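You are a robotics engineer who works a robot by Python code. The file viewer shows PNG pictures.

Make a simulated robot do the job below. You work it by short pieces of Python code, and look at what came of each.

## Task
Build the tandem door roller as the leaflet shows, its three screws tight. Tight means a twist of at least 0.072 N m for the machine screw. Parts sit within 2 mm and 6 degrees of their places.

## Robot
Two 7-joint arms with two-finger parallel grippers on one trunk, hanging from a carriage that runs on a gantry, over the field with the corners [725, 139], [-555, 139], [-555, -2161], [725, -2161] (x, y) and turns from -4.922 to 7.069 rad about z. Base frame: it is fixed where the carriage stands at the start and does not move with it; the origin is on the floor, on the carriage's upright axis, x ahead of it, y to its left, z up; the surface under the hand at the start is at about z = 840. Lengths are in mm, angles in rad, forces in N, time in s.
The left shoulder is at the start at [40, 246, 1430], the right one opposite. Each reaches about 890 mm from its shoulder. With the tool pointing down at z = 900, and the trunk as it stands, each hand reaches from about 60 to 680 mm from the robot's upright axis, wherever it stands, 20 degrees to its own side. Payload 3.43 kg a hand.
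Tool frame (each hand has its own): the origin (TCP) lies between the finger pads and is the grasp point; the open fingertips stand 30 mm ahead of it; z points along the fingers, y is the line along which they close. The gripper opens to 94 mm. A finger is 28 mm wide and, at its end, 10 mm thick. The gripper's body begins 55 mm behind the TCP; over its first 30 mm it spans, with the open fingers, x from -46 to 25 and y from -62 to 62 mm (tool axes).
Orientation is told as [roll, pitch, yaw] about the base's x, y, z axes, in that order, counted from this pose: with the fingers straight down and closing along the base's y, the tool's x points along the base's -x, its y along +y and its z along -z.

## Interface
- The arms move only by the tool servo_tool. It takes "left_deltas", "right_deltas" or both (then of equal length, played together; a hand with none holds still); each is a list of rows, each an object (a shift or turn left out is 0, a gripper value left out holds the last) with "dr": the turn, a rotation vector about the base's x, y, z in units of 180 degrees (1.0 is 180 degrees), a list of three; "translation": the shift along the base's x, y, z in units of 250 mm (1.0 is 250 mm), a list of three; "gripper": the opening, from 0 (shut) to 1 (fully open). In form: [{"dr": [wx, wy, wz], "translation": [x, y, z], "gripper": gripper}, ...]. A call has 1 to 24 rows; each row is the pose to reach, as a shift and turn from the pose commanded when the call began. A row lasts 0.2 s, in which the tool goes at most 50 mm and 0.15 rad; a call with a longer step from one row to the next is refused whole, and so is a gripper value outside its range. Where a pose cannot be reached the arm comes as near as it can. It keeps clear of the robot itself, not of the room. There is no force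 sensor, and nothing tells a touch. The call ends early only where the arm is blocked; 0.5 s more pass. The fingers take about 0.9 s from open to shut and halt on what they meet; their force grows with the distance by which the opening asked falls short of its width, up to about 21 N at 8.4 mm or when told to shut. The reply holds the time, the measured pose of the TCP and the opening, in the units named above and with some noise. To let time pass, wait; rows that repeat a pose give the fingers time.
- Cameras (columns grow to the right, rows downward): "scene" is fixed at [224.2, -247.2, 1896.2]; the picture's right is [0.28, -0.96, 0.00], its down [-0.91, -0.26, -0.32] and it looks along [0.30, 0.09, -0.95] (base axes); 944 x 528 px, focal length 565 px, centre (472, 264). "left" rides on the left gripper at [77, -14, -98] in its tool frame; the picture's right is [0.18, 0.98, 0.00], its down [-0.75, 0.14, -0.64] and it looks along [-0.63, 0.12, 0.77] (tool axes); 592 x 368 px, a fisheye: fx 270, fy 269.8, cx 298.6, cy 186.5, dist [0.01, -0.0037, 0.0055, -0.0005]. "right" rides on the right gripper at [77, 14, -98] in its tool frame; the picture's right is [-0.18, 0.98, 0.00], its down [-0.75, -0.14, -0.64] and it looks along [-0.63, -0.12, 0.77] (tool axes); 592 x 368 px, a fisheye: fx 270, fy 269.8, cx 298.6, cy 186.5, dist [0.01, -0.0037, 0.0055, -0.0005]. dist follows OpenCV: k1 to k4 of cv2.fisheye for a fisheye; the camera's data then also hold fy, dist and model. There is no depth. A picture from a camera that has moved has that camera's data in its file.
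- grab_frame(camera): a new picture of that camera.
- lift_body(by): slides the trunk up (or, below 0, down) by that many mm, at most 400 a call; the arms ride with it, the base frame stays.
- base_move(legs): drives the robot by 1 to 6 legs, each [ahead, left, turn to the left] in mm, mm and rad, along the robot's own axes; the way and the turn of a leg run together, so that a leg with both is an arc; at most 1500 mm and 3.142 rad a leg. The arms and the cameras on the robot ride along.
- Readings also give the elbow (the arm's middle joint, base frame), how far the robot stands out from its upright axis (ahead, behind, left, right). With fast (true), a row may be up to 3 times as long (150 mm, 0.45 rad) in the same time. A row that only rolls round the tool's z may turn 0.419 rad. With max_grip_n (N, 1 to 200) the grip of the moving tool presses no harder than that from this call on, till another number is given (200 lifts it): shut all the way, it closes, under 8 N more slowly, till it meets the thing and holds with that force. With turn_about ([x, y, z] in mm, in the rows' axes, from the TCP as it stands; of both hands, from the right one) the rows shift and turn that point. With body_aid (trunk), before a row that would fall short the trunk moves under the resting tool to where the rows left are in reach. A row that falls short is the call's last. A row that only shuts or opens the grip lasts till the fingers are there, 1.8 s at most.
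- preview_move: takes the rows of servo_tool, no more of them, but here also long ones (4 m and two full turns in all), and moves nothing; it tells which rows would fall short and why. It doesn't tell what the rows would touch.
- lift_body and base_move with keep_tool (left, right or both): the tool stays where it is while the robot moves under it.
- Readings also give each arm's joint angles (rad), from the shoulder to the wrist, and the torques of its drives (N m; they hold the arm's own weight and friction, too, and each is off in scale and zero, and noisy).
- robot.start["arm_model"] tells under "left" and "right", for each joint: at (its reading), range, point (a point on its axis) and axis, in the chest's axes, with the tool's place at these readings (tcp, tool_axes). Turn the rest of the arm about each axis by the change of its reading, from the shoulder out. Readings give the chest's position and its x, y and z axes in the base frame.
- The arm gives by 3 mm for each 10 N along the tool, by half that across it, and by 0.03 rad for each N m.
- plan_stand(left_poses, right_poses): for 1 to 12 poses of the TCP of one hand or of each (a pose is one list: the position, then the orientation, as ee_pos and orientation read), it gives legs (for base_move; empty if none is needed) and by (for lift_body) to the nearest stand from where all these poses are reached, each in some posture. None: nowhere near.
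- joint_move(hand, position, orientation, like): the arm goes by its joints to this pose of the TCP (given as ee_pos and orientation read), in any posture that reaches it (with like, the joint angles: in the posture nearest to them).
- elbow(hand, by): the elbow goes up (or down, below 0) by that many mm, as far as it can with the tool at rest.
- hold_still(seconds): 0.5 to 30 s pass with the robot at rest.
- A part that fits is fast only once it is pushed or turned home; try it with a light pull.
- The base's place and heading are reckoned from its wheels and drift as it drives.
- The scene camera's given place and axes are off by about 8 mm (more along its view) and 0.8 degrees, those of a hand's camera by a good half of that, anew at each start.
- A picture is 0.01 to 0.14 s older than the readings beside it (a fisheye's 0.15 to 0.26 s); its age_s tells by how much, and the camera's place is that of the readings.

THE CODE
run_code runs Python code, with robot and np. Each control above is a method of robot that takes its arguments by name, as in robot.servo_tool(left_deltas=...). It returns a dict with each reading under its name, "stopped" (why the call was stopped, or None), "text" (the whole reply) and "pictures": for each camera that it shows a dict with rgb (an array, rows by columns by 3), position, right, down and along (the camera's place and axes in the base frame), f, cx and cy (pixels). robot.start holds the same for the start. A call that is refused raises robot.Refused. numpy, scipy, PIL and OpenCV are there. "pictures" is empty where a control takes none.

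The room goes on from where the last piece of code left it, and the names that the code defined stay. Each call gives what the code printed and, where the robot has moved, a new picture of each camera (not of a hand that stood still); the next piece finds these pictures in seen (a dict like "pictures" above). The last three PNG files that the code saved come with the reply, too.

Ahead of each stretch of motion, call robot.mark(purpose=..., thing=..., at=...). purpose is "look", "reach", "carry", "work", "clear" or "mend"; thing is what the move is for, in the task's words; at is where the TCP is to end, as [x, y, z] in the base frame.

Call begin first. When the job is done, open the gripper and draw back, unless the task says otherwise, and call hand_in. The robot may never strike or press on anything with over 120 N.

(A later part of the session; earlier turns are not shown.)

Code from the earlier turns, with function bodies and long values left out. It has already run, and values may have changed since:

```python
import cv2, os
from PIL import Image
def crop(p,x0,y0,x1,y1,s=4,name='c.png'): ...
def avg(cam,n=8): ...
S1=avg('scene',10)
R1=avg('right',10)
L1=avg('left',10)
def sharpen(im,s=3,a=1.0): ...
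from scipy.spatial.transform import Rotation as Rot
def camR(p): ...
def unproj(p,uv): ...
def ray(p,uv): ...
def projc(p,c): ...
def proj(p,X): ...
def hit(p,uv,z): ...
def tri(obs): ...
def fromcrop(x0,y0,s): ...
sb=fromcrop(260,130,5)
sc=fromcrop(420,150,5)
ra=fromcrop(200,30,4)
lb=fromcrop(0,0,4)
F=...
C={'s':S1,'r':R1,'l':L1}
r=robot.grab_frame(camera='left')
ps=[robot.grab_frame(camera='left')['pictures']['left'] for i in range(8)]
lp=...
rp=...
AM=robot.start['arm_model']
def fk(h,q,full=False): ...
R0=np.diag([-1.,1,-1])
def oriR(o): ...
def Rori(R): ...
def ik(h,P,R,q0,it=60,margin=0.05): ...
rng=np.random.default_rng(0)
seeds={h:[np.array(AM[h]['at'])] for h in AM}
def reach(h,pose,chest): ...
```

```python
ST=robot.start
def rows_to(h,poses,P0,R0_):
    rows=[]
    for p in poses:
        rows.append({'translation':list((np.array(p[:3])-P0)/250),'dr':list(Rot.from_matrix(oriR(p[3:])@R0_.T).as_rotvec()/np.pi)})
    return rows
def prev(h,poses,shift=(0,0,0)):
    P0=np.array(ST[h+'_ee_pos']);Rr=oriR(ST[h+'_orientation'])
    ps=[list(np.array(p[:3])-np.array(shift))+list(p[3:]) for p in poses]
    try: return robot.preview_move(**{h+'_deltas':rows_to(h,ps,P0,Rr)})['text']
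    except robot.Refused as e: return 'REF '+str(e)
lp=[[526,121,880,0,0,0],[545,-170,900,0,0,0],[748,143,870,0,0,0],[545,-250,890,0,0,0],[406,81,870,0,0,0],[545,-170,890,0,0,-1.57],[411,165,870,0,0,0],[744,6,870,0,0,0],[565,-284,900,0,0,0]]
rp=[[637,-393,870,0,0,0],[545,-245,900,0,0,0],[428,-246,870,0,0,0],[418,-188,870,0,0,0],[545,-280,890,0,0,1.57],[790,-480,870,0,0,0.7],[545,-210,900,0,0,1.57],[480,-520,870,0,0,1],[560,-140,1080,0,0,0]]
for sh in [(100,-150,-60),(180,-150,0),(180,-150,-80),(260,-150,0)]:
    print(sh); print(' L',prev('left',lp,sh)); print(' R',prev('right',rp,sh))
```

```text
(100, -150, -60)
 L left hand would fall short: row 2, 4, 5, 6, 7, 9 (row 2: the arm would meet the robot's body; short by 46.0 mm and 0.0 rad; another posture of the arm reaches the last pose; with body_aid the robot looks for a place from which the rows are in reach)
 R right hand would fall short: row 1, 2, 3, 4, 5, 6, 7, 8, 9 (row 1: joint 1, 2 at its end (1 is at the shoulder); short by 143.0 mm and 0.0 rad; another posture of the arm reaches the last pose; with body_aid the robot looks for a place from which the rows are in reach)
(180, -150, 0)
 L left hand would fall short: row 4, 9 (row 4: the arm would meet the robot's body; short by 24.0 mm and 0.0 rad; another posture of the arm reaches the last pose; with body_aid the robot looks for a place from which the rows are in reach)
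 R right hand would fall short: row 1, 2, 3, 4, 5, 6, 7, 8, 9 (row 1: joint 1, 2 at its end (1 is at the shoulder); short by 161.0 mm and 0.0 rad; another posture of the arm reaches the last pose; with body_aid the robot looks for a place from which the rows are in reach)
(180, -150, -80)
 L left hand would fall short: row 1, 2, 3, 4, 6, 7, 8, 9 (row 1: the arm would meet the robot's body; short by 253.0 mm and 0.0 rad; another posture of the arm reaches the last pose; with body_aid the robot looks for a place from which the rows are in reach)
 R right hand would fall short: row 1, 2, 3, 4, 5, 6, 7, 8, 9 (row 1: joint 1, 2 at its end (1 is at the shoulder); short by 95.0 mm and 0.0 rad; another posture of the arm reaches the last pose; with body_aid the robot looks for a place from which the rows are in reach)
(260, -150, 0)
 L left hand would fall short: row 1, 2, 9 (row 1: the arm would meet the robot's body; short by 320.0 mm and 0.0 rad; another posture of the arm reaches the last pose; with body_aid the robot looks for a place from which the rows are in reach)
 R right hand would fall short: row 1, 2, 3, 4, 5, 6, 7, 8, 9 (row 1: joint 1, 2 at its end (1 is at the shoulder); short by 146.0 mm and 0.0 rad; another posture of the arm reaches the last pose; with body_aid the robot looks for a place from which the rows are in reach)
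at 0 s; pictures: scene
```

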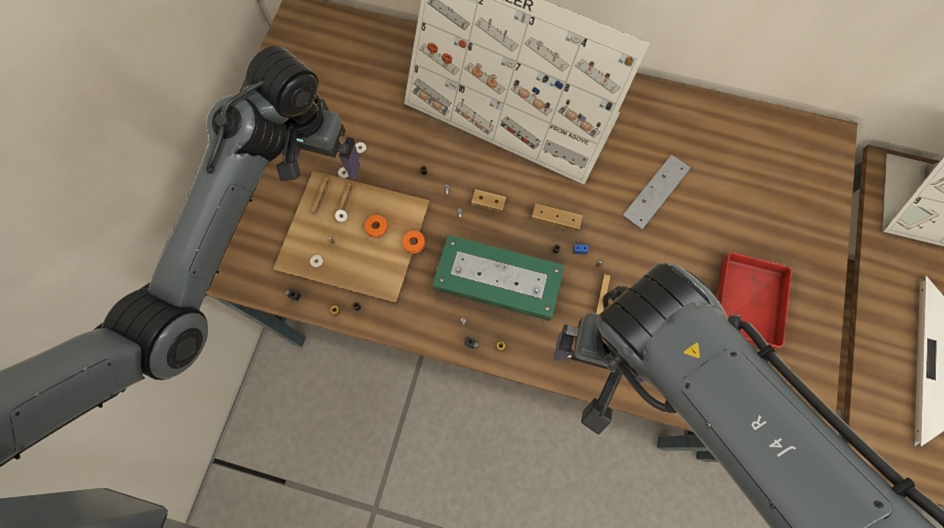

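```python
def ikm(h,P,R,q0,it=80,w=0.3):
    # IK with null-space centring
    lo,hi=np.array(AM[h]['range']).T; mid=(lo+hi)/2; half=(hi-lo)/2; q=np.clip(np.array(q0,float),lo+.01,hi-.01)
    for k in range(it):
        p,T,pts,axs=fk(h,q,True)
        e=np.r_[(P-p)/300,Rot.from_matrix(R@T.T).as_rotvec()]
        J=np.r_[np.cross(axs,p-pts).T/300,axs.T]
        Jp=J.T@np.linalg.inv(J@J.T+1e-3*np.eye(6))
        g=np.exp(-(q-lo)/.25)-np.exp(-(hi-q)/.25); g[6]*=0.2
        n=np.linalg.svd(J)[2][-1]
        dq=Jp@e+w*n*(n@g)*(k<it-8)
        dq*=min(1,0.4/max(1e-9,np.abs(dq).max())); q=np.clip(q+dq,lo+.01,hi-.01)
    m=np.minimum(q-lo,hi-q)[:6].min()
    return q,np.linalg.norm(e),m,pts[3]
ch=np.array([150,-150,1430])
for h,pose in [('left',[545,-210,890,0,0,0]),('right',[545,-210,890,0,0,0])]:
    sols=[]
    for i in range(40):
        q,e,m,el=ikm(h,np.array(pose[:3])-ch,oriR(pose[3:]),rng.uniform(*np.array(AM[h]['range']).T))
        if e<5e-3 and not any(np.abs(q-s).max()<.3 for s in sols): sols.append(q); print(h,q,round(m,2),el+ch)
```

```text
left [ 0.21 -0.15 -0.61  1.32 -0.5  -1.57  1.13] 0.25 [ 282.99   27.63 1109.96]
left [ 0.17 -0.16 -0.73  1.35  0.19 -1.58  0.56] 0.25 [ 270.2    23.19 1107.49]
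left [ 1.09 -0.06 -1.83  1.16 -1.17 -0.34  2.78] 0.3 [ 485.23   45.73 1268.55]
right [ 1.16  0.27 -1.91  1.48 -1.09 -0.35  2.76] 0.38 [ 492.84 -458.59 1288.07]
right [ 0.04 -0.   -0.58  1.59  0.39 -1.63  0.19] 0.38 [ 229.68 -378.97 1092.54]
right [ 0.02 -0.03 -0.4   1.59 -0.34 -1.63  0.74] 0.37 [ 226.11 -374.24 1092.41]
at 0 s; pictures: none, as the robot has not moved
```

```python
lp=[[526,121,1000,0,0,0],[526,121,880,0,0,0],[545,-170,900,0,0,0],[748,143,868,0,0,0],[545,-250,890,0,0,0],[406,81,870,0,0,0],[545,-170,890,0,0,-1.57],[411,165,870,0,0,0],[744,6,870,0,0,0],[565,-284,900,0,0,0],[565,-284,1000,0,0,0]]
rp=[[637,-393,1000,0,0,0],[637,-393,870,0,0,0],[545,-245,900,0,0,0],[428,-246,870,0,0,0],[418,-188,870,0,0,0],[545,-280,890,0,0,1.57],[790,-480,870,0,0,0.7],[545,-210,900,0,0,1.57],[480,-520,870,0,0,1],[560,-140,1080,0,0,0]]
for sh in [(150,-200,0),(190,-200,0),(190,-200,50),(230,-200,50),(260,-200,100),(150,-200,-40)]:
    rpm=[[p[0],2*sh[1]-p[1],p[2],0,0,-p[5]] for p in rp]
    print(sh); print(' L',prev('left',lp,sh)); print(' R',prev('left',rpm,sh))
    ch=np.array([0,0,1430])+sh
    for h,ps in [('left',lp),('right',rp)]:
        print('  ',h,[ (round(m,2) if e<5e-3 else -1) for q,e,m,el in [ikm(h,np.array(p[:3])-ch,oriR(p[3:]),[0.1,0.1,-.5,1.5,0,-1.5,0.5],40) for p in ps]])
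```

```text
(150, -200, 0)
 L left hand would fall short: row 1, 2, 10 (row 1: the arm would meet the robot's body; short by 270.0 mm and 0.0 rad; another posture of the arm reaches the last pose; with body_aid the robot looks for a place from which the rows are in reach)
 R left hand would fall short: row 1, 7, 10 (row 1: the arm would meet the robot's body; short by 19.0 mm and 0.0 rad; another posture of the arm reaches the last pose; with body_aid the robot looks for a place from which the rows are in reach)
   left [np.float64(0.07), np.float64(0.36), np.float64(0.36), np.float64(0.55), np.float64(0.27), np.float64(0.32), np.float64(0.34), np.float64(0.2), np.float64(0.41), np.float64(0.19), np.float64(0.16)]
   right [np.float64(0.11), np.float64(0.39), np.float64(0.36), np.float64(0.44), np.float64(0.43), np.float64(0.37), -1, np.float64(0.32), np.float64(0.31), -1]
(190, -200, 0)
 L left hand would fall short: row 1, 2, 3, 4, 8, 10, 11 (row 1: the arm would meet the robot's body; short by 308.0 mm and 0.0 rad; another posture of the arm reaches the last pose; with body_aid the robot looks for a place from which the rows are in reach)
 R left hand would fall short: row 1, 10 (row 1: the arm would meet the robot's body; short by 129.0 mm and 0.0 rad; another posture of the arm reaches the last pose; with body_aid the robot looks for a place from which the rows are in reach)
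   left [np.float64(0.07), np.float64(0.33), np.float64(0.35), np.float64(0.53), np.float64(0.32), np.float64(0.29), np.float64(0.38), np.float64(0.12), np.float64(0.41), np.float64(0.24), np.float64(0.12)]
   right [np.float64(0.08), np.float64(0.4), np.float64(0.35), np.float64(0.46), np.float64(0.44), np.float64(0.37), np.float64(0.52), np.float64(0.35), np.float64(0.27), -1]
(190, -200, 50)
 L left hand would fall short: row 1, 2, 3, 4, 11 (row 1: the arm would meet the robot's body; short by 293.0 mm and 0.0 rad; another posture of the arm reaches the last pose; with body_aid the robot looks for a place from which the rows are in reach)
 R left hand would fall short: row 10 (row 10: the arm would meet the robot's body; short by 46.0 mm and 0.105 rad; another posture of the arm reaches the last pose; with body_aid the robot looks for a place from which the rows are in reach)
   left [np.float64(0.22), np.float64(0.39), np.float64(0.42), np.float64(0.56), np.float64(0.31), np.float64(0.47), np.float64(0.44), np.float64(0.36), np.float64(0.43), np.float64(0.23), np.float64(0.25)]
   right [np.float64(0.22), np.float64(0.43), np.float64(0.43), np.float64(0.59), np.float64(0.55), np.float64(0.48), np.float64(0.29), np.float64(0.41), np.float64(0.49), np.float64(0.03)]
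(230, -200, 50)
 L left hand would fall short: row 1, 2, 3, 4, 11 (row 1: the arm would meet the robot's body; short by 330.0 mm and 0.0 rad; another posture of the arm reaches the last pose; with body_aid the robot looks for a place from which the rows are in reach)
 R left hand would fall short: row 10 (row 10: the arm would meet the robot's body; short by 34.0 mm and 0.087 rad; another posture of the arm reaches the last pose; with body_aid the robot looks for a place from which the rows are in reach)
   left [np.float64(0.24), np.float64(0.36), np.float64(0.47), np.float64(0.55), np.float64(0.37), np.float64(0.47), np.float64(0.49), np.float64(0.41), np.float64(0.44), np.float64(0.28), np.float64(0.24)]
   right [np.float64(0.21), np.float64(0.44), np.float64(0.49), np.float64(0.61), np.float64(0.59), np.float64(0.52), np.float64(0.54), np.float64(0.46), np.float64(0.52), np.float64(0.01)]
(260, -200, 100)
 L left hand would fall short: row 1, 2, 3, 4 (row 1: the arm would meet the robot's body; short by 359.0 mm and 0.0 rad; another posture of the arm reaches the last pose; with body_aid the robot looks for a place from which the rows are in reach)
 R left hand would fall short: row 10 (row 10: the arm would meet the robot's body; short by 24.0 mm and 0.052 rad; another posture of the arm reaches the last pose; with body_aid the robot looks for a place from which the rows are in reach)
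   left [np.float64(0.28), np.float64(0.52), np.float64(0.51), np.float64(0.57), np.float64(0.39), np.float64(0.46), np.float64(0.58), np.float64(0.49), np.float64(0.46), np.float64(0.3), np.float64(0.34)]
   right [np.float64(0.35), np.float64(0.5), np.float64(0.52), np.float64(0.69), np.float64(0.6), np.float64(0.65), np.float64(0.55), np.float64(0.55), np.float64(0.68), np.float64(0.13)]
(150, -200, -40)
 L left hand would fall short: row 1, 2, 3, 4, 8, 10, 11 (row 1: the arm would meet the robot's body; short by 273.0 mm and 0.0 rad; another posture of the arm reaches the last pose; with body_aid the robot looks for a place from which the rows are in reach)
 R left hand would fall short: row 1, 2, 6, 10 (row 1: the arm would meet the robot's body; short by 93.0 mm and 0.0 rad; another posture of the arm reaches the last pose; with body_aid the robot looks for a place from which the rows are in reach)
   left [-1, np.float64(0.3), np.float64(0.25), np.float64(0.54), np.float64(0.28), np.float64(0.36), np.float64(0.28), np.float64(0.25), np.float64(0.39), np.float64(0.19), np.float64(0.05)]
   right [-1, np.float64(0.35), np.float64(0.25), np.float64(0.33), np.float64(0.32), np.float64(0.27), np.float64(0.5), np.float64(0.25), np.float64(0.28), -1]
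at 0 s; pictures: scene
```

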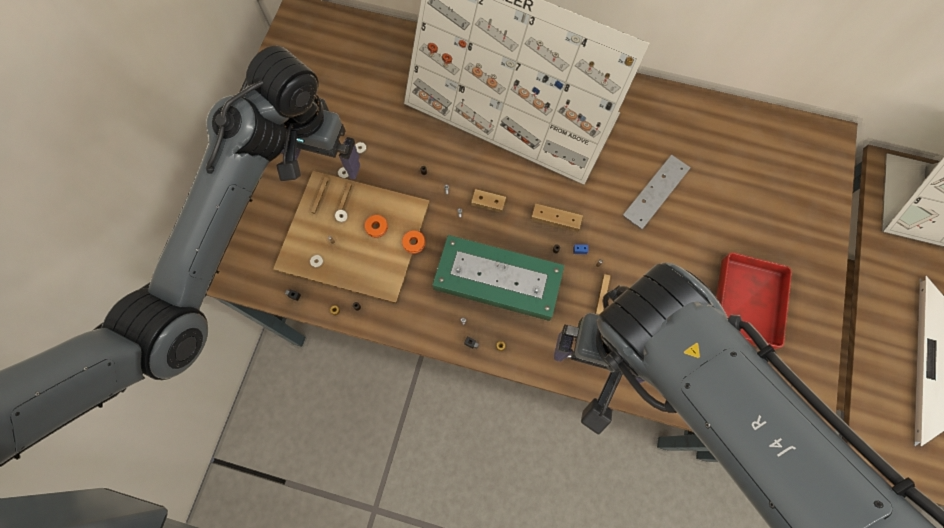

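```python
print('leaf BL',hit(S1,(404,103),838),'BR',hit(S1,(585,184),838))
print(tri([(S1,(404,103)),(R1,(1222/2.5,552/2.5)),(L1,(1017/4,830/4))]))
print(tri([(S1,(585,184)),(R1,(869/2.5,561/2.5)),(L1,(217/4,571/4))]))
BR=hit(S1,(585,184),838)
for z in [1000,1050,1100,1150]: print('TR',hit(S1,(649,43),z))
print('wall',hit(S1,[(258,345),(195,490)],0))
print('table',hit(S1,[(207,295),(283,0),(857,123),(835,420),(640,420)],838))
print('cover',hit(S1,[sc(1018,325),sc(1112,394),sc(1353,88),sc(1260,24)],840))
print('driver',hit(R1,[(545/2.5,338/2.5),(660/2.5,268/2.5),(797/2.5,192/2.5)],850))
print('tray',hit(S1,[(727,253),(791,265),(786,348)],865))
```

```text
leaf BL [879.23  95.63 838.  ] BR [ 797.01 -326.02  838.  ]
(array([871.44,  83.97, 842.22]), [array([3.8, 3.1]), array([ 1.1, -1.5]), array([2.4, 5.2])])
(array([ 781.48, -330.5 ,  848.93]), [array([1.5, 4.7]), array([ 1.6, -0.4]), array([0.5, 4.6])])
TR [1037.04 -367.53 1000.  ]
TR [ 991.69 -360.82 1050.  ]
TR [ 946.34 -354.11 1100.  ]
TR [ 900.99 -347.39 1150.  ]
wall [[ 356.91  542.59    0.  ]
 [-119.77  553.09    0.  ]]
table [[ 361.41  326.77  838.  ]
 [1067.86  455.58  838.  ]
 [1101.24 -857.58  838.  ]
 [ 460.02 -861.92  838.  ]
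 [ 362.59 -523.28  838.  ]]
cover [[ 750.1  -415.18  840.  ]
 [ 730.86 -457.43  840.  ]
 [ 894.74 -528.76  840.  ]
 [ 913.91 -486.32  840.  ]]
driver [[ 500.64 -546.78  850.  ]
 [ 466.16 -450.76  850.  ]
 [ 430.69 -353.06  850.  ]]
tray [[ 713.72 -620.08  865.  ]
 [ 723.24 -741.72  865.  ]
 [ 558.74 -749.66  865.  ]]
at 0 s; pictures: none, as the robot has not moved
```

```python
import pickle,time
LOG=[]; V={}
def keep(r):
    global ST
    ST=r; LOG.append({k:v for k,v in r.items() if k!='pictures'}); return r
def show(r=None,hs=('left','right')):
    r=r or ST
    print('t',r['clock'],'stopped',r['stopped'],'chest',r['chest position'])
    for h in hs: print(' ',h,r[h+'_ee_pos'],r[h+'_orientation'],'w',r[h+'_gripper_width'],'q',r[h+'_joint angles'],'tau',r[h+'_joint torques'])
def snap(name,cam,n=5):
    p=avg(cam,n); p['cam']=cam; p['name']=name
    if cam!='scene':
        p['ee']=np.array(ST[cam+'_ee_pos']); p['ori']=np.array(ST[cam+'_orientation']); p['w']=ST[cam+'_gripper_width']; p['q']=np.array(ST[cam+'_joint angles']); p['chest']=np.array(ST['chest position'])
    V[name]=p; return p
robot.mark(purpose='reach',thing='axle pins: stand in front of the jig',at=[745,-77,1083])
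r=keep(robot.base_move(legs=[[150,-185,0]])); print(r['text'])
snap('L2','left');snap('R2','right');snap('S2','scene')
crop(V['L2'],0,0,592,368,2.5,'a.png')
```

```text
clock: 1.9
left_ee_pos: [747.0, -75.0, 1082.5]
left_orientation: [0.0, 0.001, 0.004]
left_gripper_width: 94.0
left_joint angles: [0.613, -0.188, -0.072, 1.293, -0.316, -1.939, 0.464]
left_joint torques: [18.37, -4.29, -1.14, 8.11, 0.24, -0.2, 0.08]
left_elbow: [408.5, -4.0, 1175.0]
right_ee_pos: [530.7, -560.6, 1173.5]
right_orientation: [-0.001, -0.002, 0.003]
right_gripper_width: 94.2
right_joint angles: [-0.531, 2.269, 0.194, 2.185, -0.876, 0.244, 2.532]
right_joint torques: [13.14, 8.72, 5.67, -3.07, -0.09, 0.07, 0.15]
right_elbow: [328.5, -686.2, 1605.1]
trunk travel left (down, up): [-583.0, 198.0]
robot x, y, heading: [149.9, -185.4, 0.001]
stands out: [647.0, 94.0, 313.0, 586.0]
chest position: [150.7, -186.9, 1430.6]
chest axes: [[1.0, 0.0031, -0.0002], [-0.0031, 1.0, 0.0003], [0.0002, -0.0003, 1.0]]
at 2 s; pictures: scene, right, left, a.png
```

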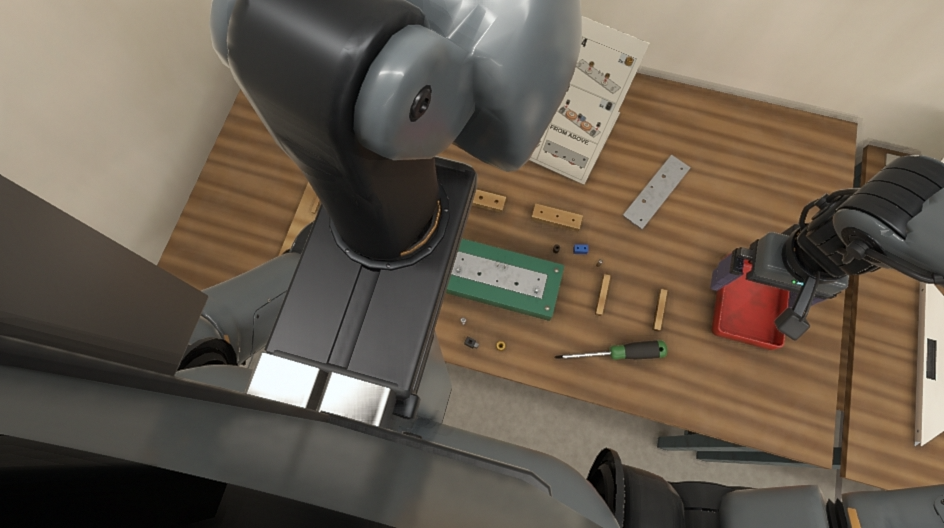

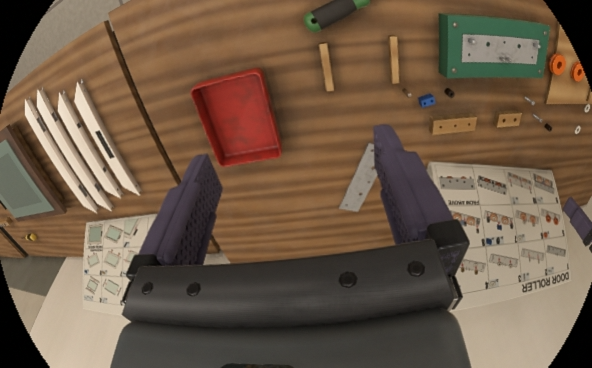

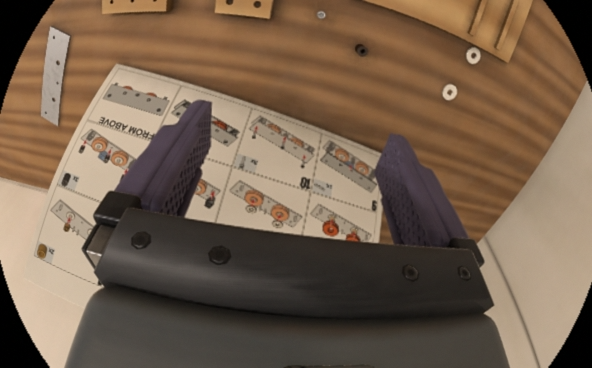

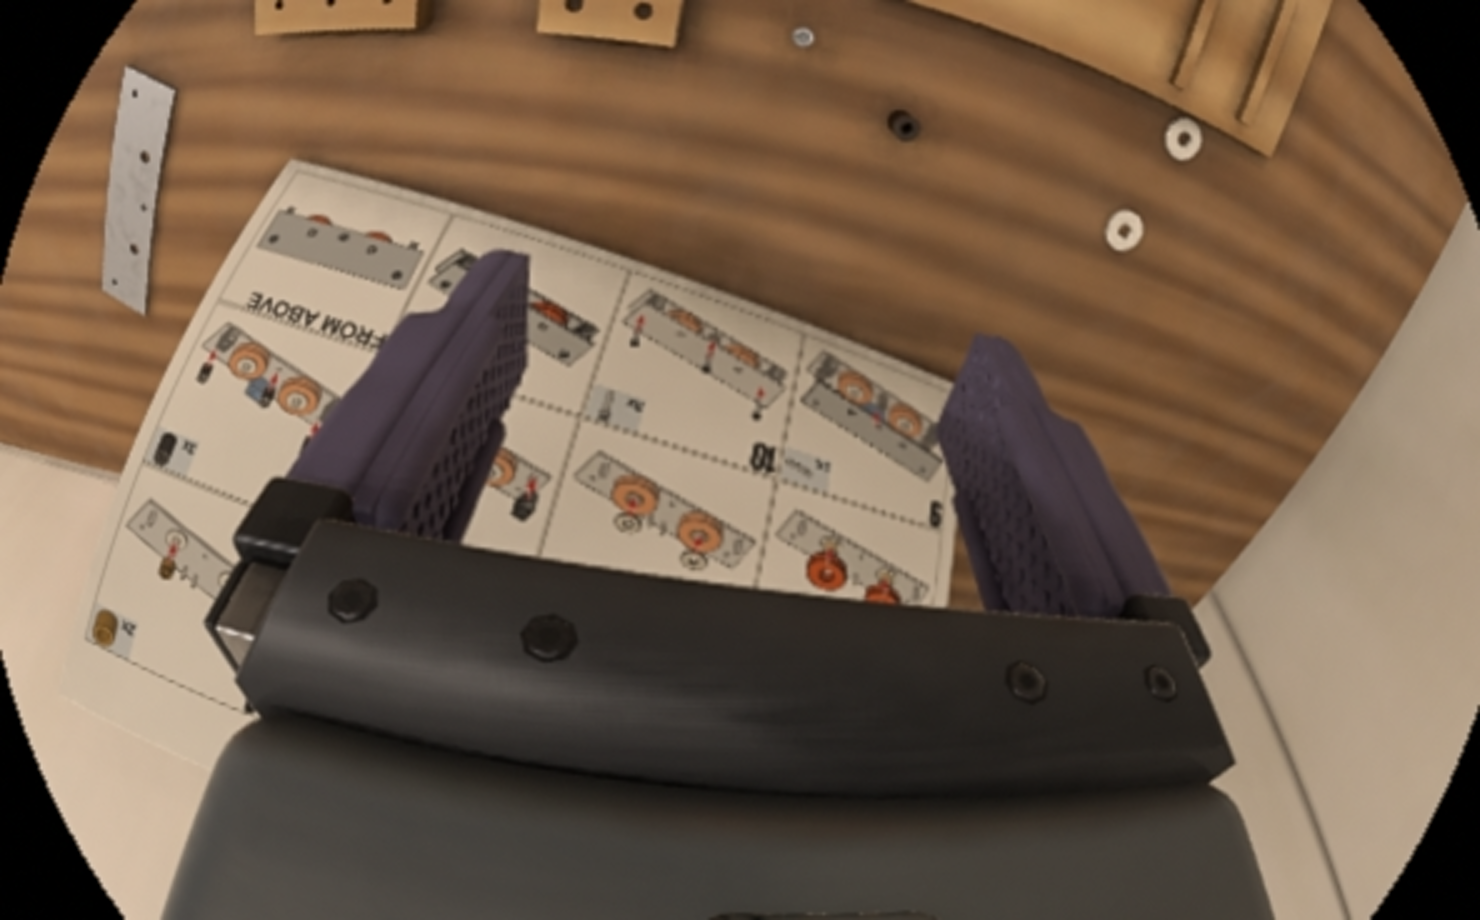

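```python
def warp(p,O,ex,ey,W,H,s):
    u,v=np.meshgrid(np.arange(int(W*s))/s,np.arange(int(H*s))/s)
    X=np.asarray(O)+u[...,None]*np.asarray(ex)+v[...,None]*np.asarray(ey)
    uv=proj(p,X).astype(np.float32)
    return cv2.remap(p['rgb'],uv[...,0],uv[...,1],cv2.INTER_CUBIC)
ex=np.array([-0.2,-0.98,0]); n=np.array([0.98,-0.2,0]); ey=-(n*0.5+np.array([0,0,.866]))
O=np.array([875,90,838])-ey*300-ex*10
Image.fromarray(sharpen(warp(V['L2'],O,ex,ey,460,320,3.4),4,1.0)).save('a.png')
Image.fromarray(sharpen(warp(V['R2'],O,ex,ey,460,320,3.4),5,1.0)).save('b.png')
CN={'left':np.array([77,-14,-98.]),'right':np.array([77,14,-98.])}
for k in ['L2','R2']:
    p=V[k]; h=p['cam']; R=oriR(p['ori'])
    print(k,R.T@(p['position']-p['ee']), (R.T@camR(p)).round(4).tolist())
    P,T=fk(h,p['q']); print(P+p['chest'],p['ee'])
```

```text
L2 [ 77.25 -14.29 -96.52] [[0.1819, -0.7537, -0.6315], [0.9833, 0.1389, 0.1175], [-0.0008, -0.6423, 0.7664]]
[ 746.53  -77.58 1082.47] [ 747.   -75.  1082.5]
R2 [ 75.67  12.93 -94.56] [[-0.1831, -0.7554, -0.6291], [0.9831, -0.141, -0.1168], [-0.0005, -0.6399, 0.7685]]
[ 529.67 -563.   1172.59] [ 530.7 -560.6 1173.5]
at 2 s; pictures: a.png, b.png
```

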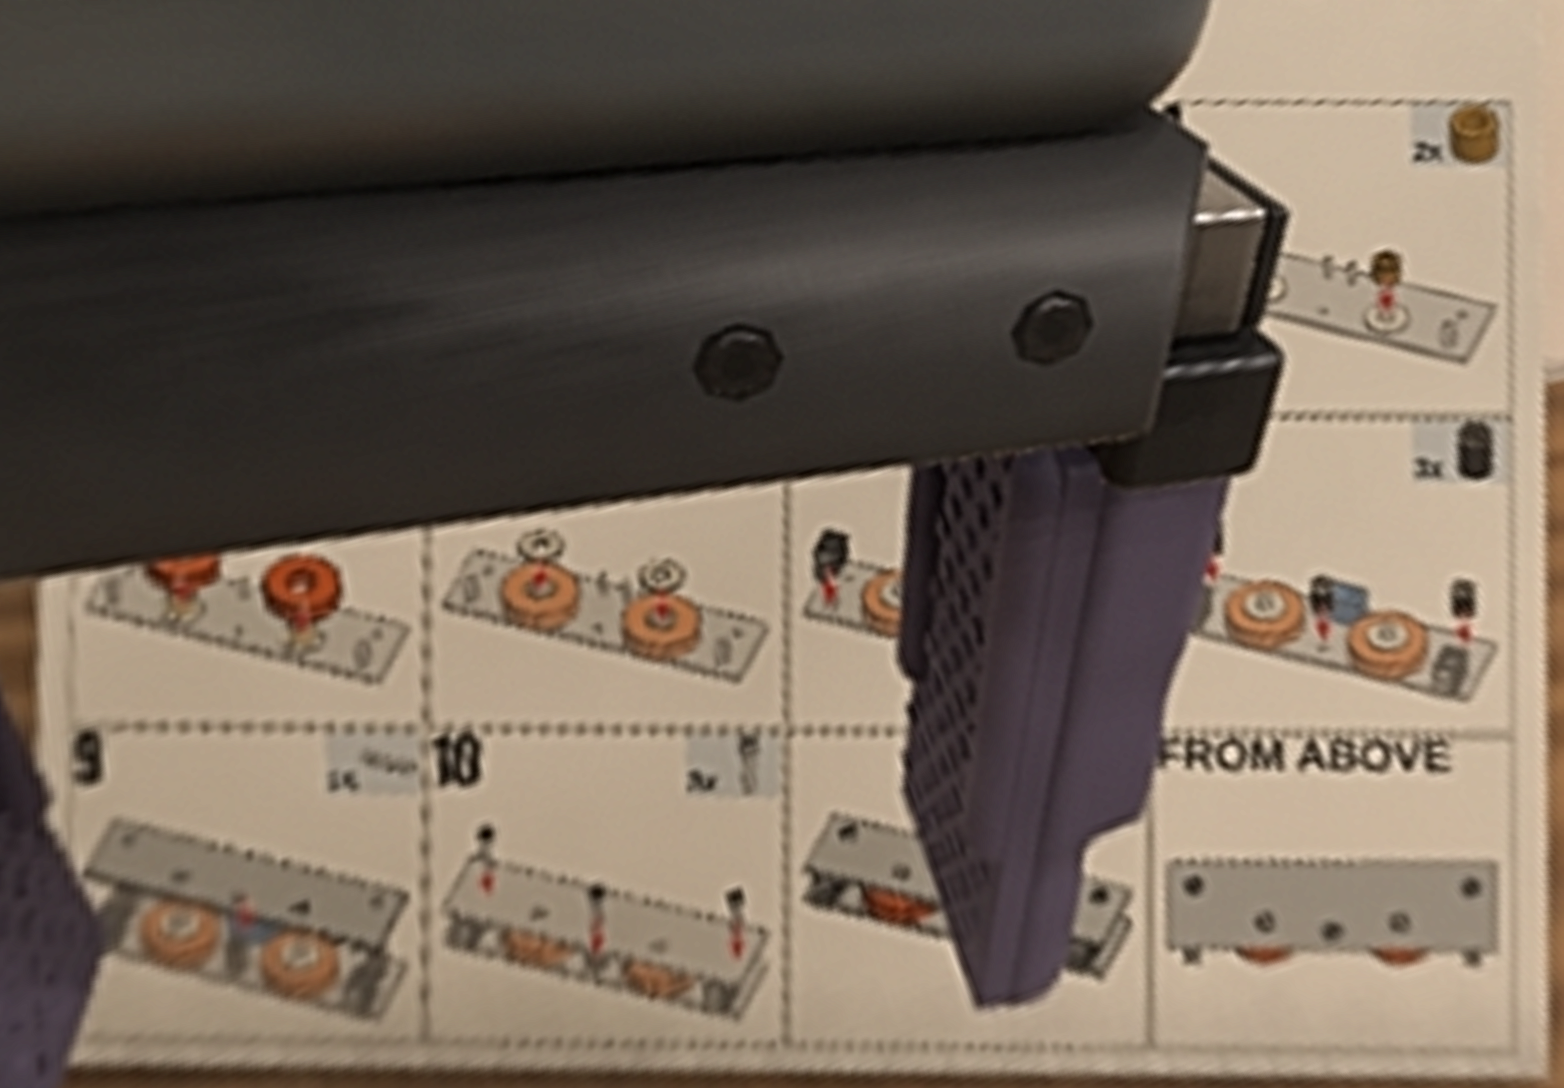

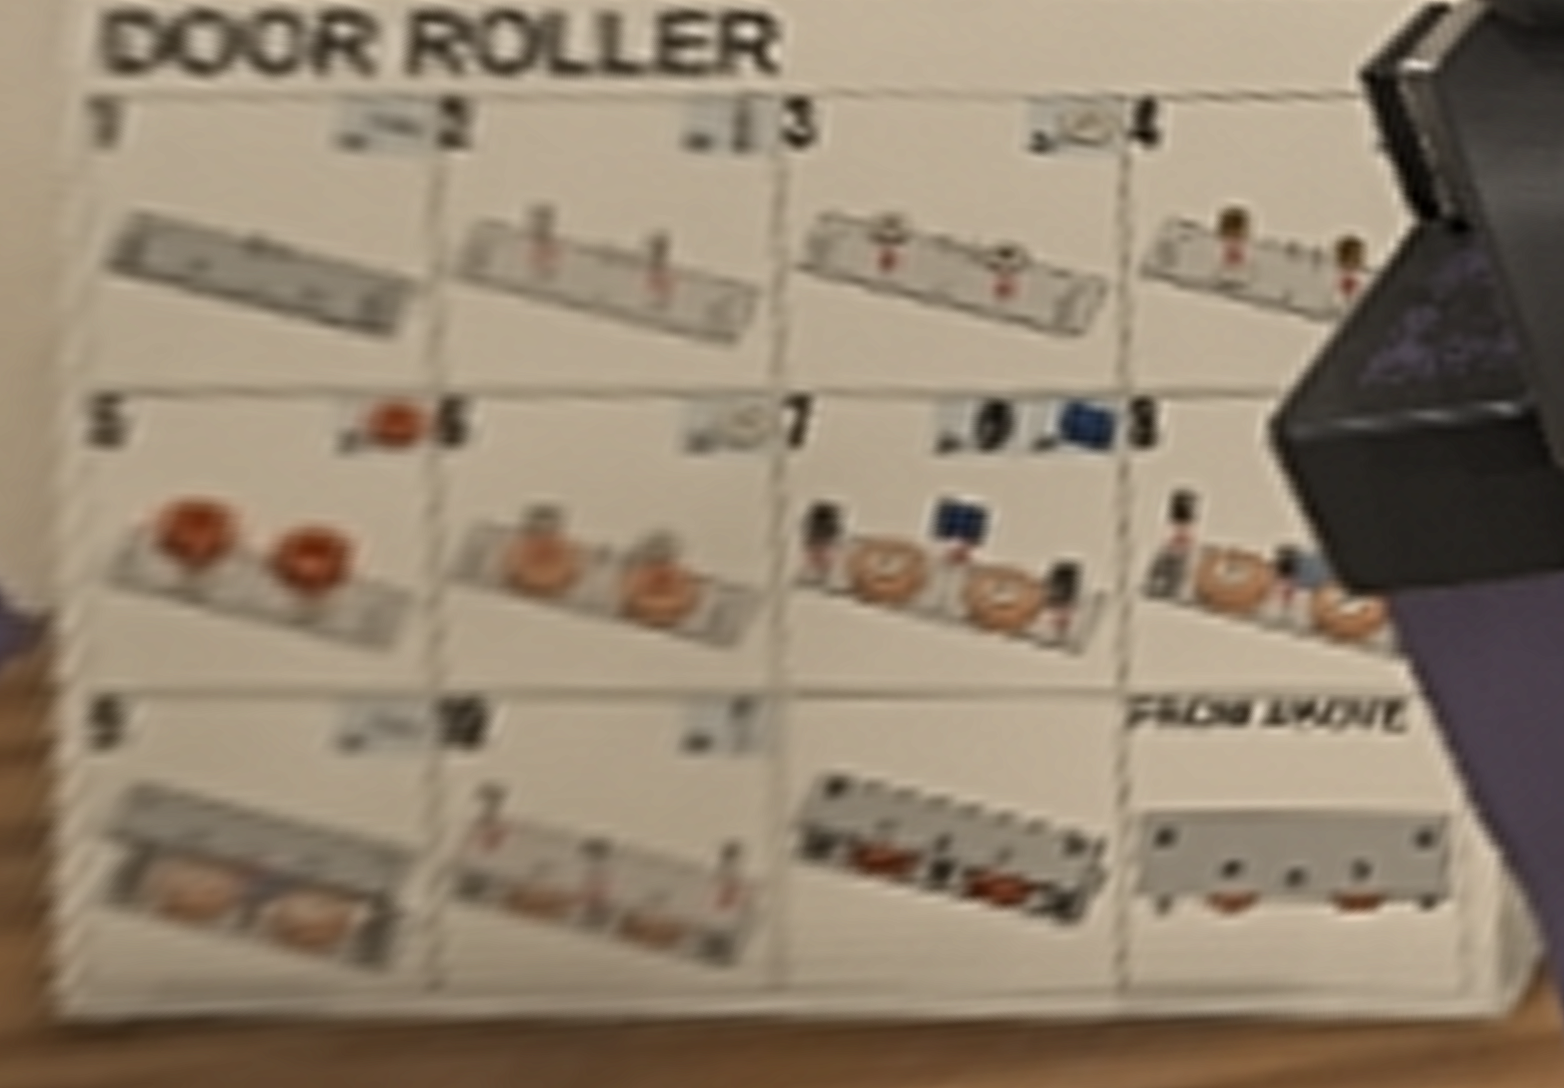

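```python
CH=np.array([150,-185,1430.])
for h,pos in [('right',[560,-380,985]),('left',[470,100,985])]:
    q,e,m,el=ikm(h,np.array(pos)-CH,oriR([0,0,0]),[0.1,0.3,-.6,1.5,0,-1.5,0.5],120); print(h,q,e,m,el+CH)
    robot.mark(purpose='reach',thing='axle pin',at=pos)
    try:
        r=keep(robot.joint_move(hand=h,position=pos,orientation=[0,0,0],like=[float(x) for x in q])); show()
    except robot.Refused as ex_: print('REF',ex_)
snap('L3','left');snap('R3','right')
crop(V['L3'],0,0,592,260,2.7,'a.png');crop(V['R3'],0,0,592,260,2.7,'b.png')
```

```text
right [-0.    0.11 -0.27  1.92  0.33 -1.9  -0.03] 1.4492102726934463e-15 0.10587410050380686 [ 219.54 -459.62 1092.25]
REF it found no way there; nothing moved
left [-0.3   0.16 -0.06  2.17  0.45 -1.89 -0.32] 5.09559778829712e-16 0.11928289172161954 [ 121.75  114.37 1100.93]
REF it found no way there; nothing moved
at 2 s; pictures: scene, a.png, b.png
```

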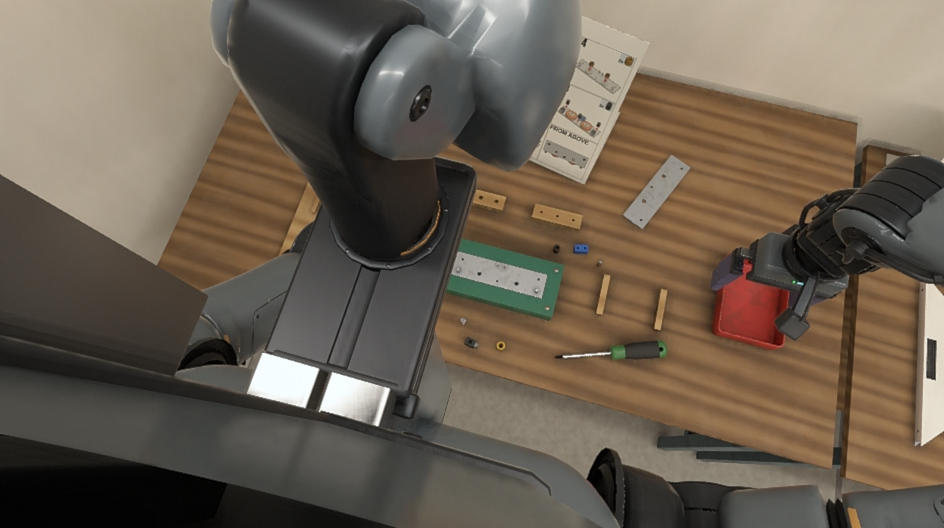

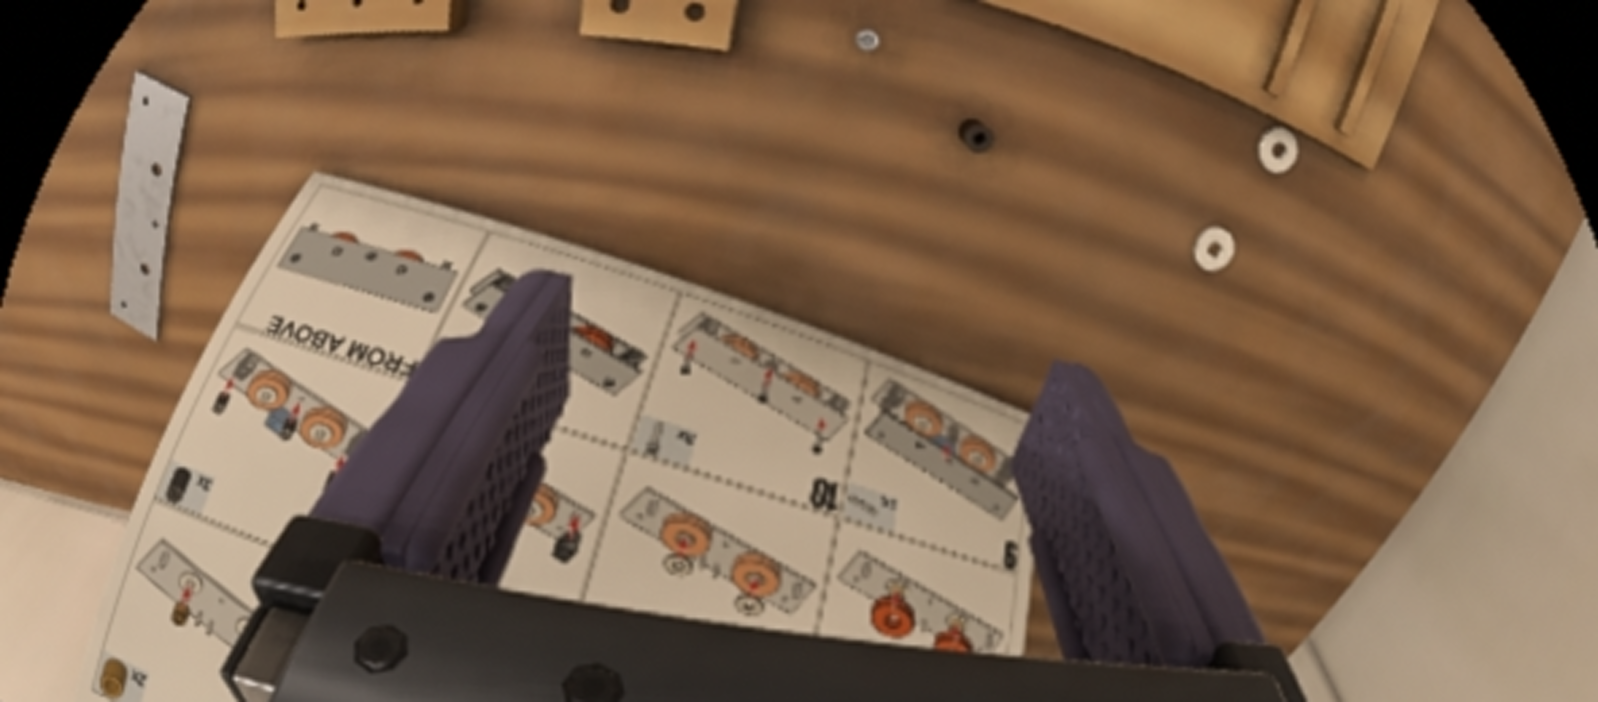

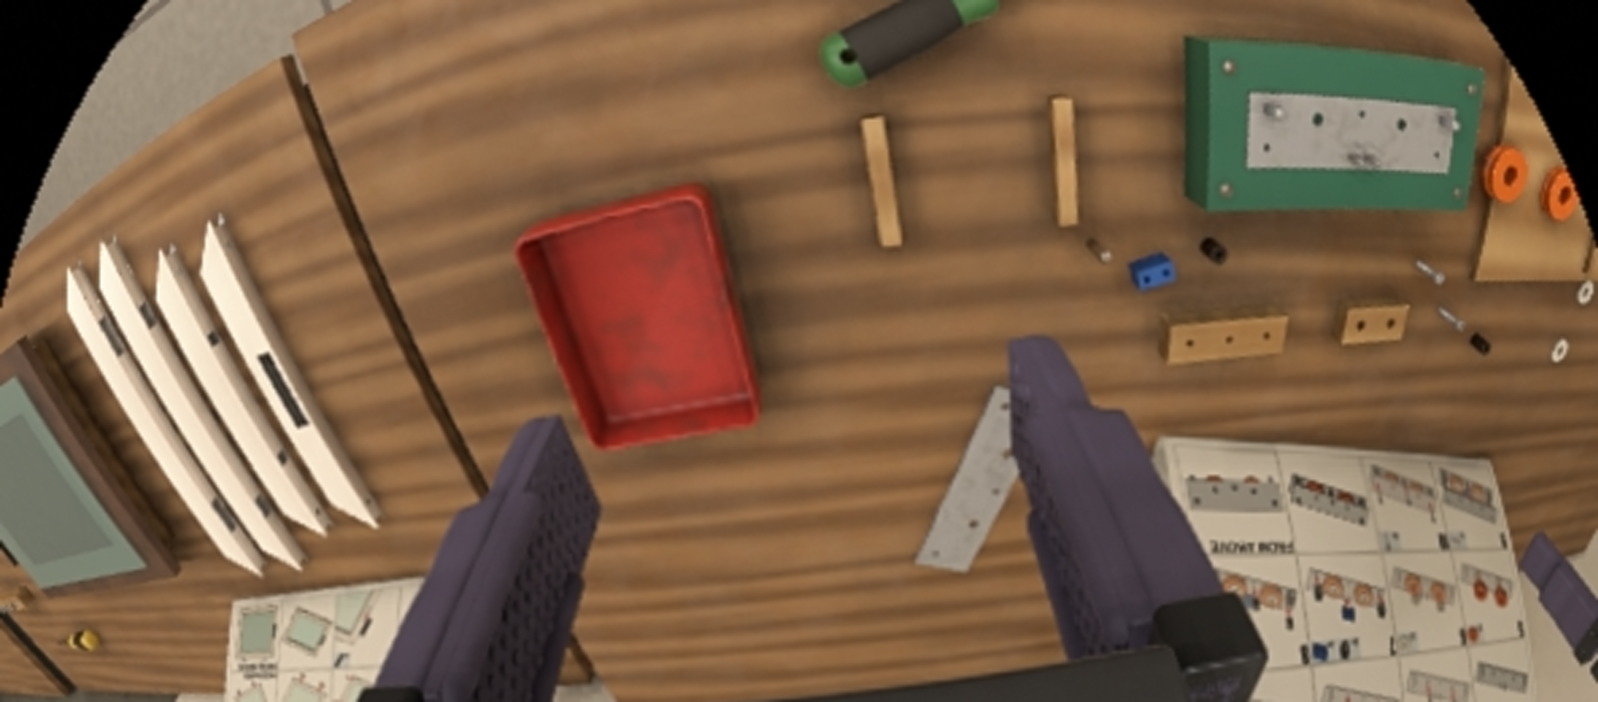

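```python
def manifold(h,P,R,n=150):
    sols=[]
    lo,hi=np.array(AM[h]['range']).T
    for i in range(n):
        q,e=ik(h,np.array(P)-CH,R,rng.uniform(lo,hi),40,0.05)
        if e==0 and not any(np.abs(q-s).max()<.3 for s in sols): sols.append(q)
    return sols
def pathdev(h,q0,q1):
    Ps=np.array([fk(h,q0+(q1-q0)*t)[0] for t in np.linspace(0,1,21)]); a,b=Ps[0],Ps[-1]
    d=b-a; t=np.clip((Ps-a)@d/(d@d),0,1)
    return round(np.linalg.norm(Ps-a-t[:,None]*d,axis=1).max()), round(min(a[2],b[2])-Ps[:,2].min())
import warnings; warnings.filterwarnings('ignore')
for h,pos in [('right',[560,-380,985]),('left',[470,100,985])]:
    q0=np.array(ST[h+'_joint angles'])
    sols=manifold(h,pos,oriR([0,0,0]))
    for q in sorted(sols,key=lambda q:q[1]): print(h,q,fk(h,q,True)[2][3]+CH,pathdev(h,q0,q))
print(prev('left',[[600,50,1000,0,0,0],[470,100,985,0,0,0],[526,121,880,0,0,0]]))
print(prev('left',[[600,50,940,0,0,0],[526,121,930,0,0,0],[526,121,880,0,0,0]]))
```

```text
right [-0.   -0.23  0.15  1.89 -0.67 -1.93  0.49] [ 220.16 -360.17 1098.64] (163, 10)
right [-0.03 -0.05 -0.07  1.92 -0.17 -1.89  0.22] [ 209.69 -412.03 1090.89] (164, 7)
right [-0.02  0.05 -0.2   1.92  0.14 -1.89  0.06] [ 213.56 -442.18 1090.77] (168, 6)
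right [ 0.02  0.15 -0.33  1.91  0.45 -1.91 -0.1 ] [ 225.18 -471.28 1093.98] (175, 5)
right [ 0.09  0.25 -0.49  1.88  0.78 -1.95 -0.27] [ 246.04 -501.42 1101.85] (185, 4)
right [ 1.72  0.49 -2.41  1.88 -0.79 -0.09  2.87] [ 498.66 -572.37 1453.4 ] (102, 9)
right [ 1.43  0.67 -1.97  1.84 -1.12 -0.23  2.71] [ 469.06 -618.7  1377.88] (124, 7)
right [ 1.11  0.72 -1.53  1.8  -1.38 -0.4   2.61] [ 437.46 -630.44 1308.28] (140, 9)
left [-0.2  -0.31  0.42  2.16 -0.63 -1.9   0.12] [ 152.32  -30.66 1104.55] (29, 0)
left [-0.29 -0.12  0.21  2.18 -0.17 -1.88 -0.07] [ 124.08   28.16 1097.83] (38, 4)
left [-0.31  0.06  0.04  2.18  0.22 -1.88 -0.23] [ 117.64   81.44 1098.14] (42, 6)
left [-0.28  0.23 -0.13  2.16  0.6  -1.9  -0.38] [ 127.42  135.34 1103.87] (47, 5)
left [-0.2   0.44 -0.35  2.13  1.02 -1.96 -0.54] [ 156.82  194.92 1118.88] (54, 1)
left [ 1.72  0.89 -2.46  2.15 -0.84 -0.31  2.67] [ 420.62  311.21 1438.98] (246, 0)
left [ 1.34  1.05 -1.96  2.13 -1.11 -0.4   2.58] [ 375.67  340.89 1374.57] (177, 0)
left [ 0.76  1.06 -1.23  2.1  -1.41 -0.51  2.49] [ 328.33  342.93 1298.61] (106, 0)
left [ 1.01  1.08 -1.54  2.11 -1.28 -0.46  2.53] [ 347.98  345.93 1331.29] (132, 0)
left hand would fall short: row 1, 2, 3 (row 1: the arm would meet the robot's body; short by 136.0 mm and 0.0 rad; another posture of the arm reaches the last pose; with body_aid the robot looks for a place from which the rows are in reach)
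every row is in reach
at 2 s; pictures: scene
```

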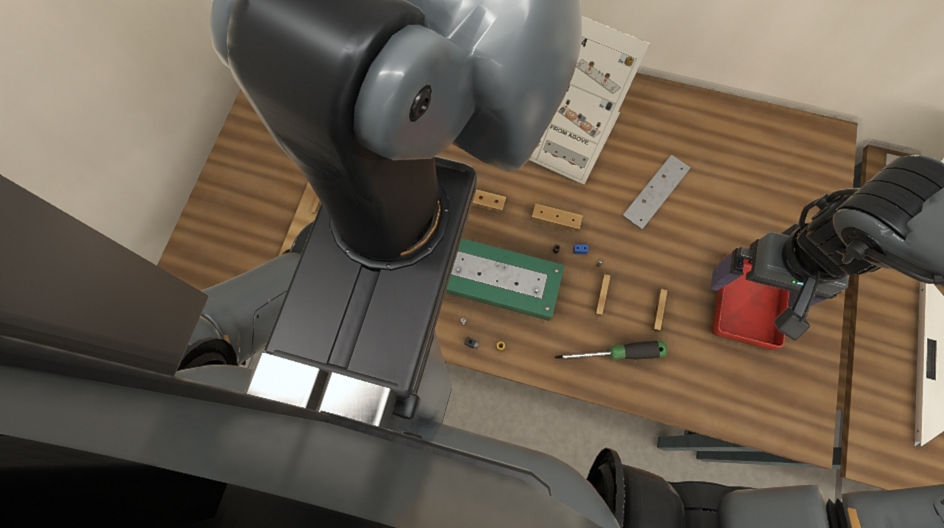

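```python
lp=[[620,30,960,0,0,0],[500,110,950,0,0,0],[526,121,880,0,0,0],[526,121,945,0,0,0],[545,-170,945,0,0,0],[545,-170,900,0,0,0],[748,143,930,0,0,0],[748,143,868,0,0,0],[545,-250,945,0,0,0],[545,-250,890,0,0,0],[406,81,930,0,0,0],[406,81,870,0,0,0],[545,-170,945,0,0,-1.57],[545,-245,890,0,0,-1.57],[411,165,930,0,0,0],[411,165,870,0,0,0],[744,6,870,0,0,0],[565,-284,900,0,0,0],[565,-210,960,0,0,0]]
for dz in [0,20,40]:
    print(dz,prev('left',lp,(0,0,dz)))
```

```text
0 left hand would fall short: row 2, 4, 9, 18 (row 2: the arm would meet the robot's body; short by 95.0 mm and 0.0 rad; another posture of the arm reaches the last pose; with body_aid the robot looks for a place from which the rows are in reach)
20 left hand would fall short: row 9, 15, 18 (row 9: the arm would meet the robot's body; short by 13.0 mm and 0.0 rad; another posture of the arm reaches the last pose; with body_aid the robot looks for a place from which the rows are in reach)
40 left hand would fall short: row 15, 18 (row 15: the arm would meet the robot's body; short by 13.0 mm and 0.052 rad; another posture of the arm reaches the last pose; with body_aid the robot looks for a place from which the rows are in reach)
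at 2 s; pictures: scene
```

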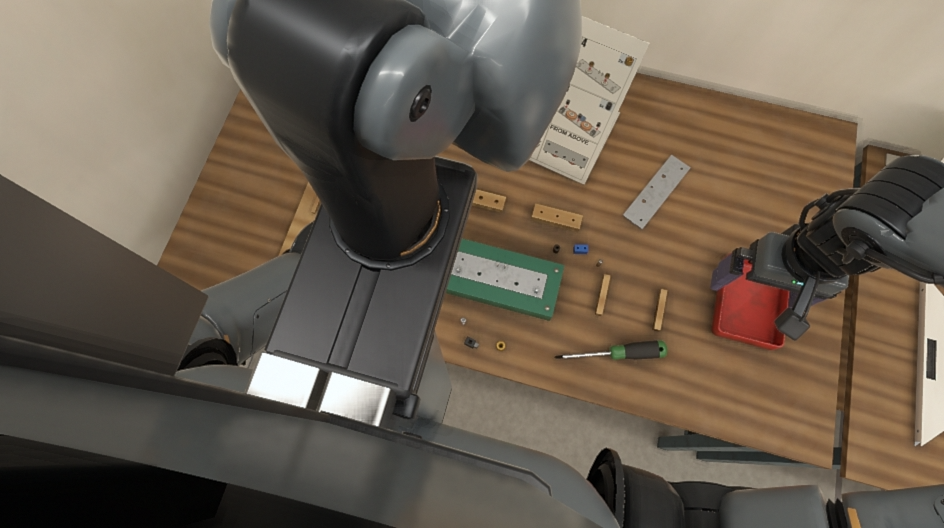

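```python
lp=[[700,0,1000,0,0,0],[620,30,960,0,0,0],[500,110,960,0,0,0],[526,121,880,0,0,0],[526,121,945,0,0,0],[545,-170,960,0,0,0],[545,-170,900,0,0,0],[748,143,930,0,0,0],[748,143,868,0,0,0],[545,-250,960,0,0,0],[545,-250,890,0,0,0],[406,81,940,0,0,0],[406,81,870,0,0,0],[545,-170,945,0,0,-1.57],[545,-245,890,0,0,-1.57],[411,165,930,0,0,-0.6],[411,165,870,0,0,-0.6],[744,6,870,0,0,0],[565,-284,900,0,0,0],[565,-210,980,0,0,0]]
rp=[[700,-380,1000,0,0,0],[570,-380,960,0,0,0],[637,-393,870,0,0,0],[545,-245,960,0,0,0],[428,-246,940,0,0,0],[428,-246,870,0,0,0],[418,-188,870,0,0,0],[418,-188,940,0,0,0],[545,-280,890,0,0,1.57],[545,-210,900,0,0,1.57],[480,-520,870,0,0,1],[822,-472,870,0,0,-0.4]]
for sh in [(30,-15,50),(60,-15,70),(80,-15,80),(110,-15,90),(130,-15,110)]:
    rpm=[[p[0],2*(-185+sh[1])-p[1],p[2],0,0,-p[5]] for p in rp]
    print(sh); print(' L',prev('left',lp,sh)[:170]); print(' R',prev('left',rpm,sh)[:170])
```

```text
(30, -15, 50)
 L REF row 20 goes too far
 R left hand would fall short: row 12 (row 12: the arm is stretched; short by 41.0 mm and 0.157 rad; the last pose is in reach with the trunk moved by -200.0 mm; with body_a
(60, -15, 70)
 L REF row 20 goes too far
 R left hand would fall short: row 12 (row 12: the arm is stretched; short by 26.0 mm and 0.105 rad; the last pose is in reach with the trunk moved by -150.0 mm; with body_a
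(80, -15, 80)
 L REF row 20 goes too far
 R left hand would fall short: row 12 (row 12: the arm is stretched; short by 16.0 mm and 0.052 rad; the last pose is in reach with the trunk moved by -150.0 mm; with body_a
(110, -15, 90)
 L REF row 20 goes too far
 R every row is in reach
(130, -15, 110)
 L REF row 19 goes too far
 R every row is in reach
at 2 s; pictures: scene
```

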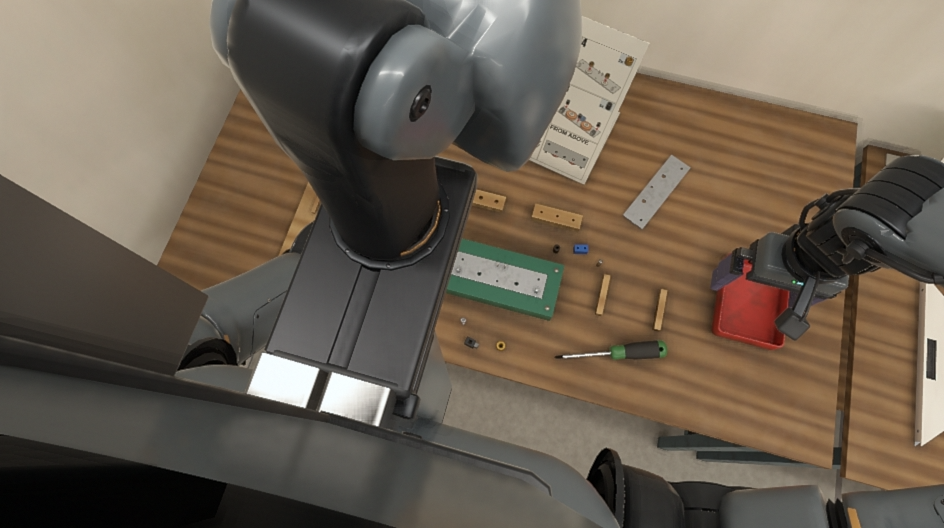

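```python
for sh in [(80,-15,80),(110,-15,90),(130,-15,110)]:
    print(sh); print(' L',prev('left',lp[:11],sh)[:200]); print(' L',prev('left',[lp[0],lp[5]]+lp[11:],sh)[:200])
```

```text
(80, -15, 80)
 L every row is in reach
 L every row is in reach
(110, -15, 90)
 L every row is in reach
 L every row is in reach
(130, -15, 110)
 L every row is in reach
 L every row is in reach
at 2 s; pictures: scene
```

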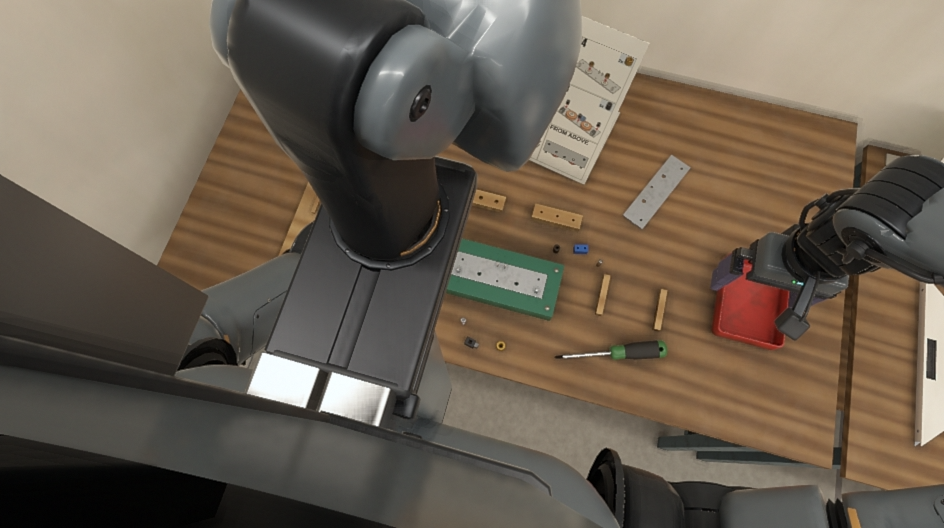

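```python
from scipy.spatial.transform import Slerp
from scipy.interpolate import PchipInterpolator
robot.mark(purpose='reach',thing='axle pins: stand in front of the jig',at=[862,-90,1172])
keep(robot.lift_body(by=90)); keep(robot.base_move(legs=[[115,-15,0]])); show()
snap('L4','left');snap('R4','right')
CH=np.array([265,-200,1520.])
pos=[570,-375,970]
q,e,m,el=ikm('right',np.array(pos)-CH,oriR([0,0,0]),[0.1,0.3,-.6,1.5,0,-1.5,0.5],120); print(q,e,m,el+CH,pathdev('right',np.array(ST['right_joint angles']),q))
robot.mark(purpose='reach',thing='axle pin',at=pos)
try:
    r=keep(robot.joint_move(hand='right',position=pos,orientation=[0,0,0],like=[float(x) for x in q])); show()
except robot.Refused as ex_: print('REF',ex_)
```

```text
t 5.0 stopped None chest [265.3, -200.9, 1520.9]
  left [860.8, -90.0, 1172.4] [0.0, 0.001, 0.004] w 94.0 q [0.611, -0.19, -0.07, 1.295, -0.323, -1.939, 0.469] tau [18.93, -3.72, -1.3, 7.83, 0.28, -0.27, 0.12]
  right [646.0, -576.1, 1262.9] [-0.001, -0.002, 0.003] w 94.2 q [-0.531, 2.271, 0.192, 2.185, -0.874, 0.243, 2.534] tau [13.07, 8.09, 5.78, -2.94, -0.04, 0.18, 0.06]
[-0.33  0.11 -0.3   1.92  0.18 -1.57  0.13] 7.218940245428242e-16 0.43495654727867694 [ 223.38 -472.94 1190.8 ] (158, 2)
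REF it found no way there; nothing moved
at 5 s; pictures: scene, right, left
```

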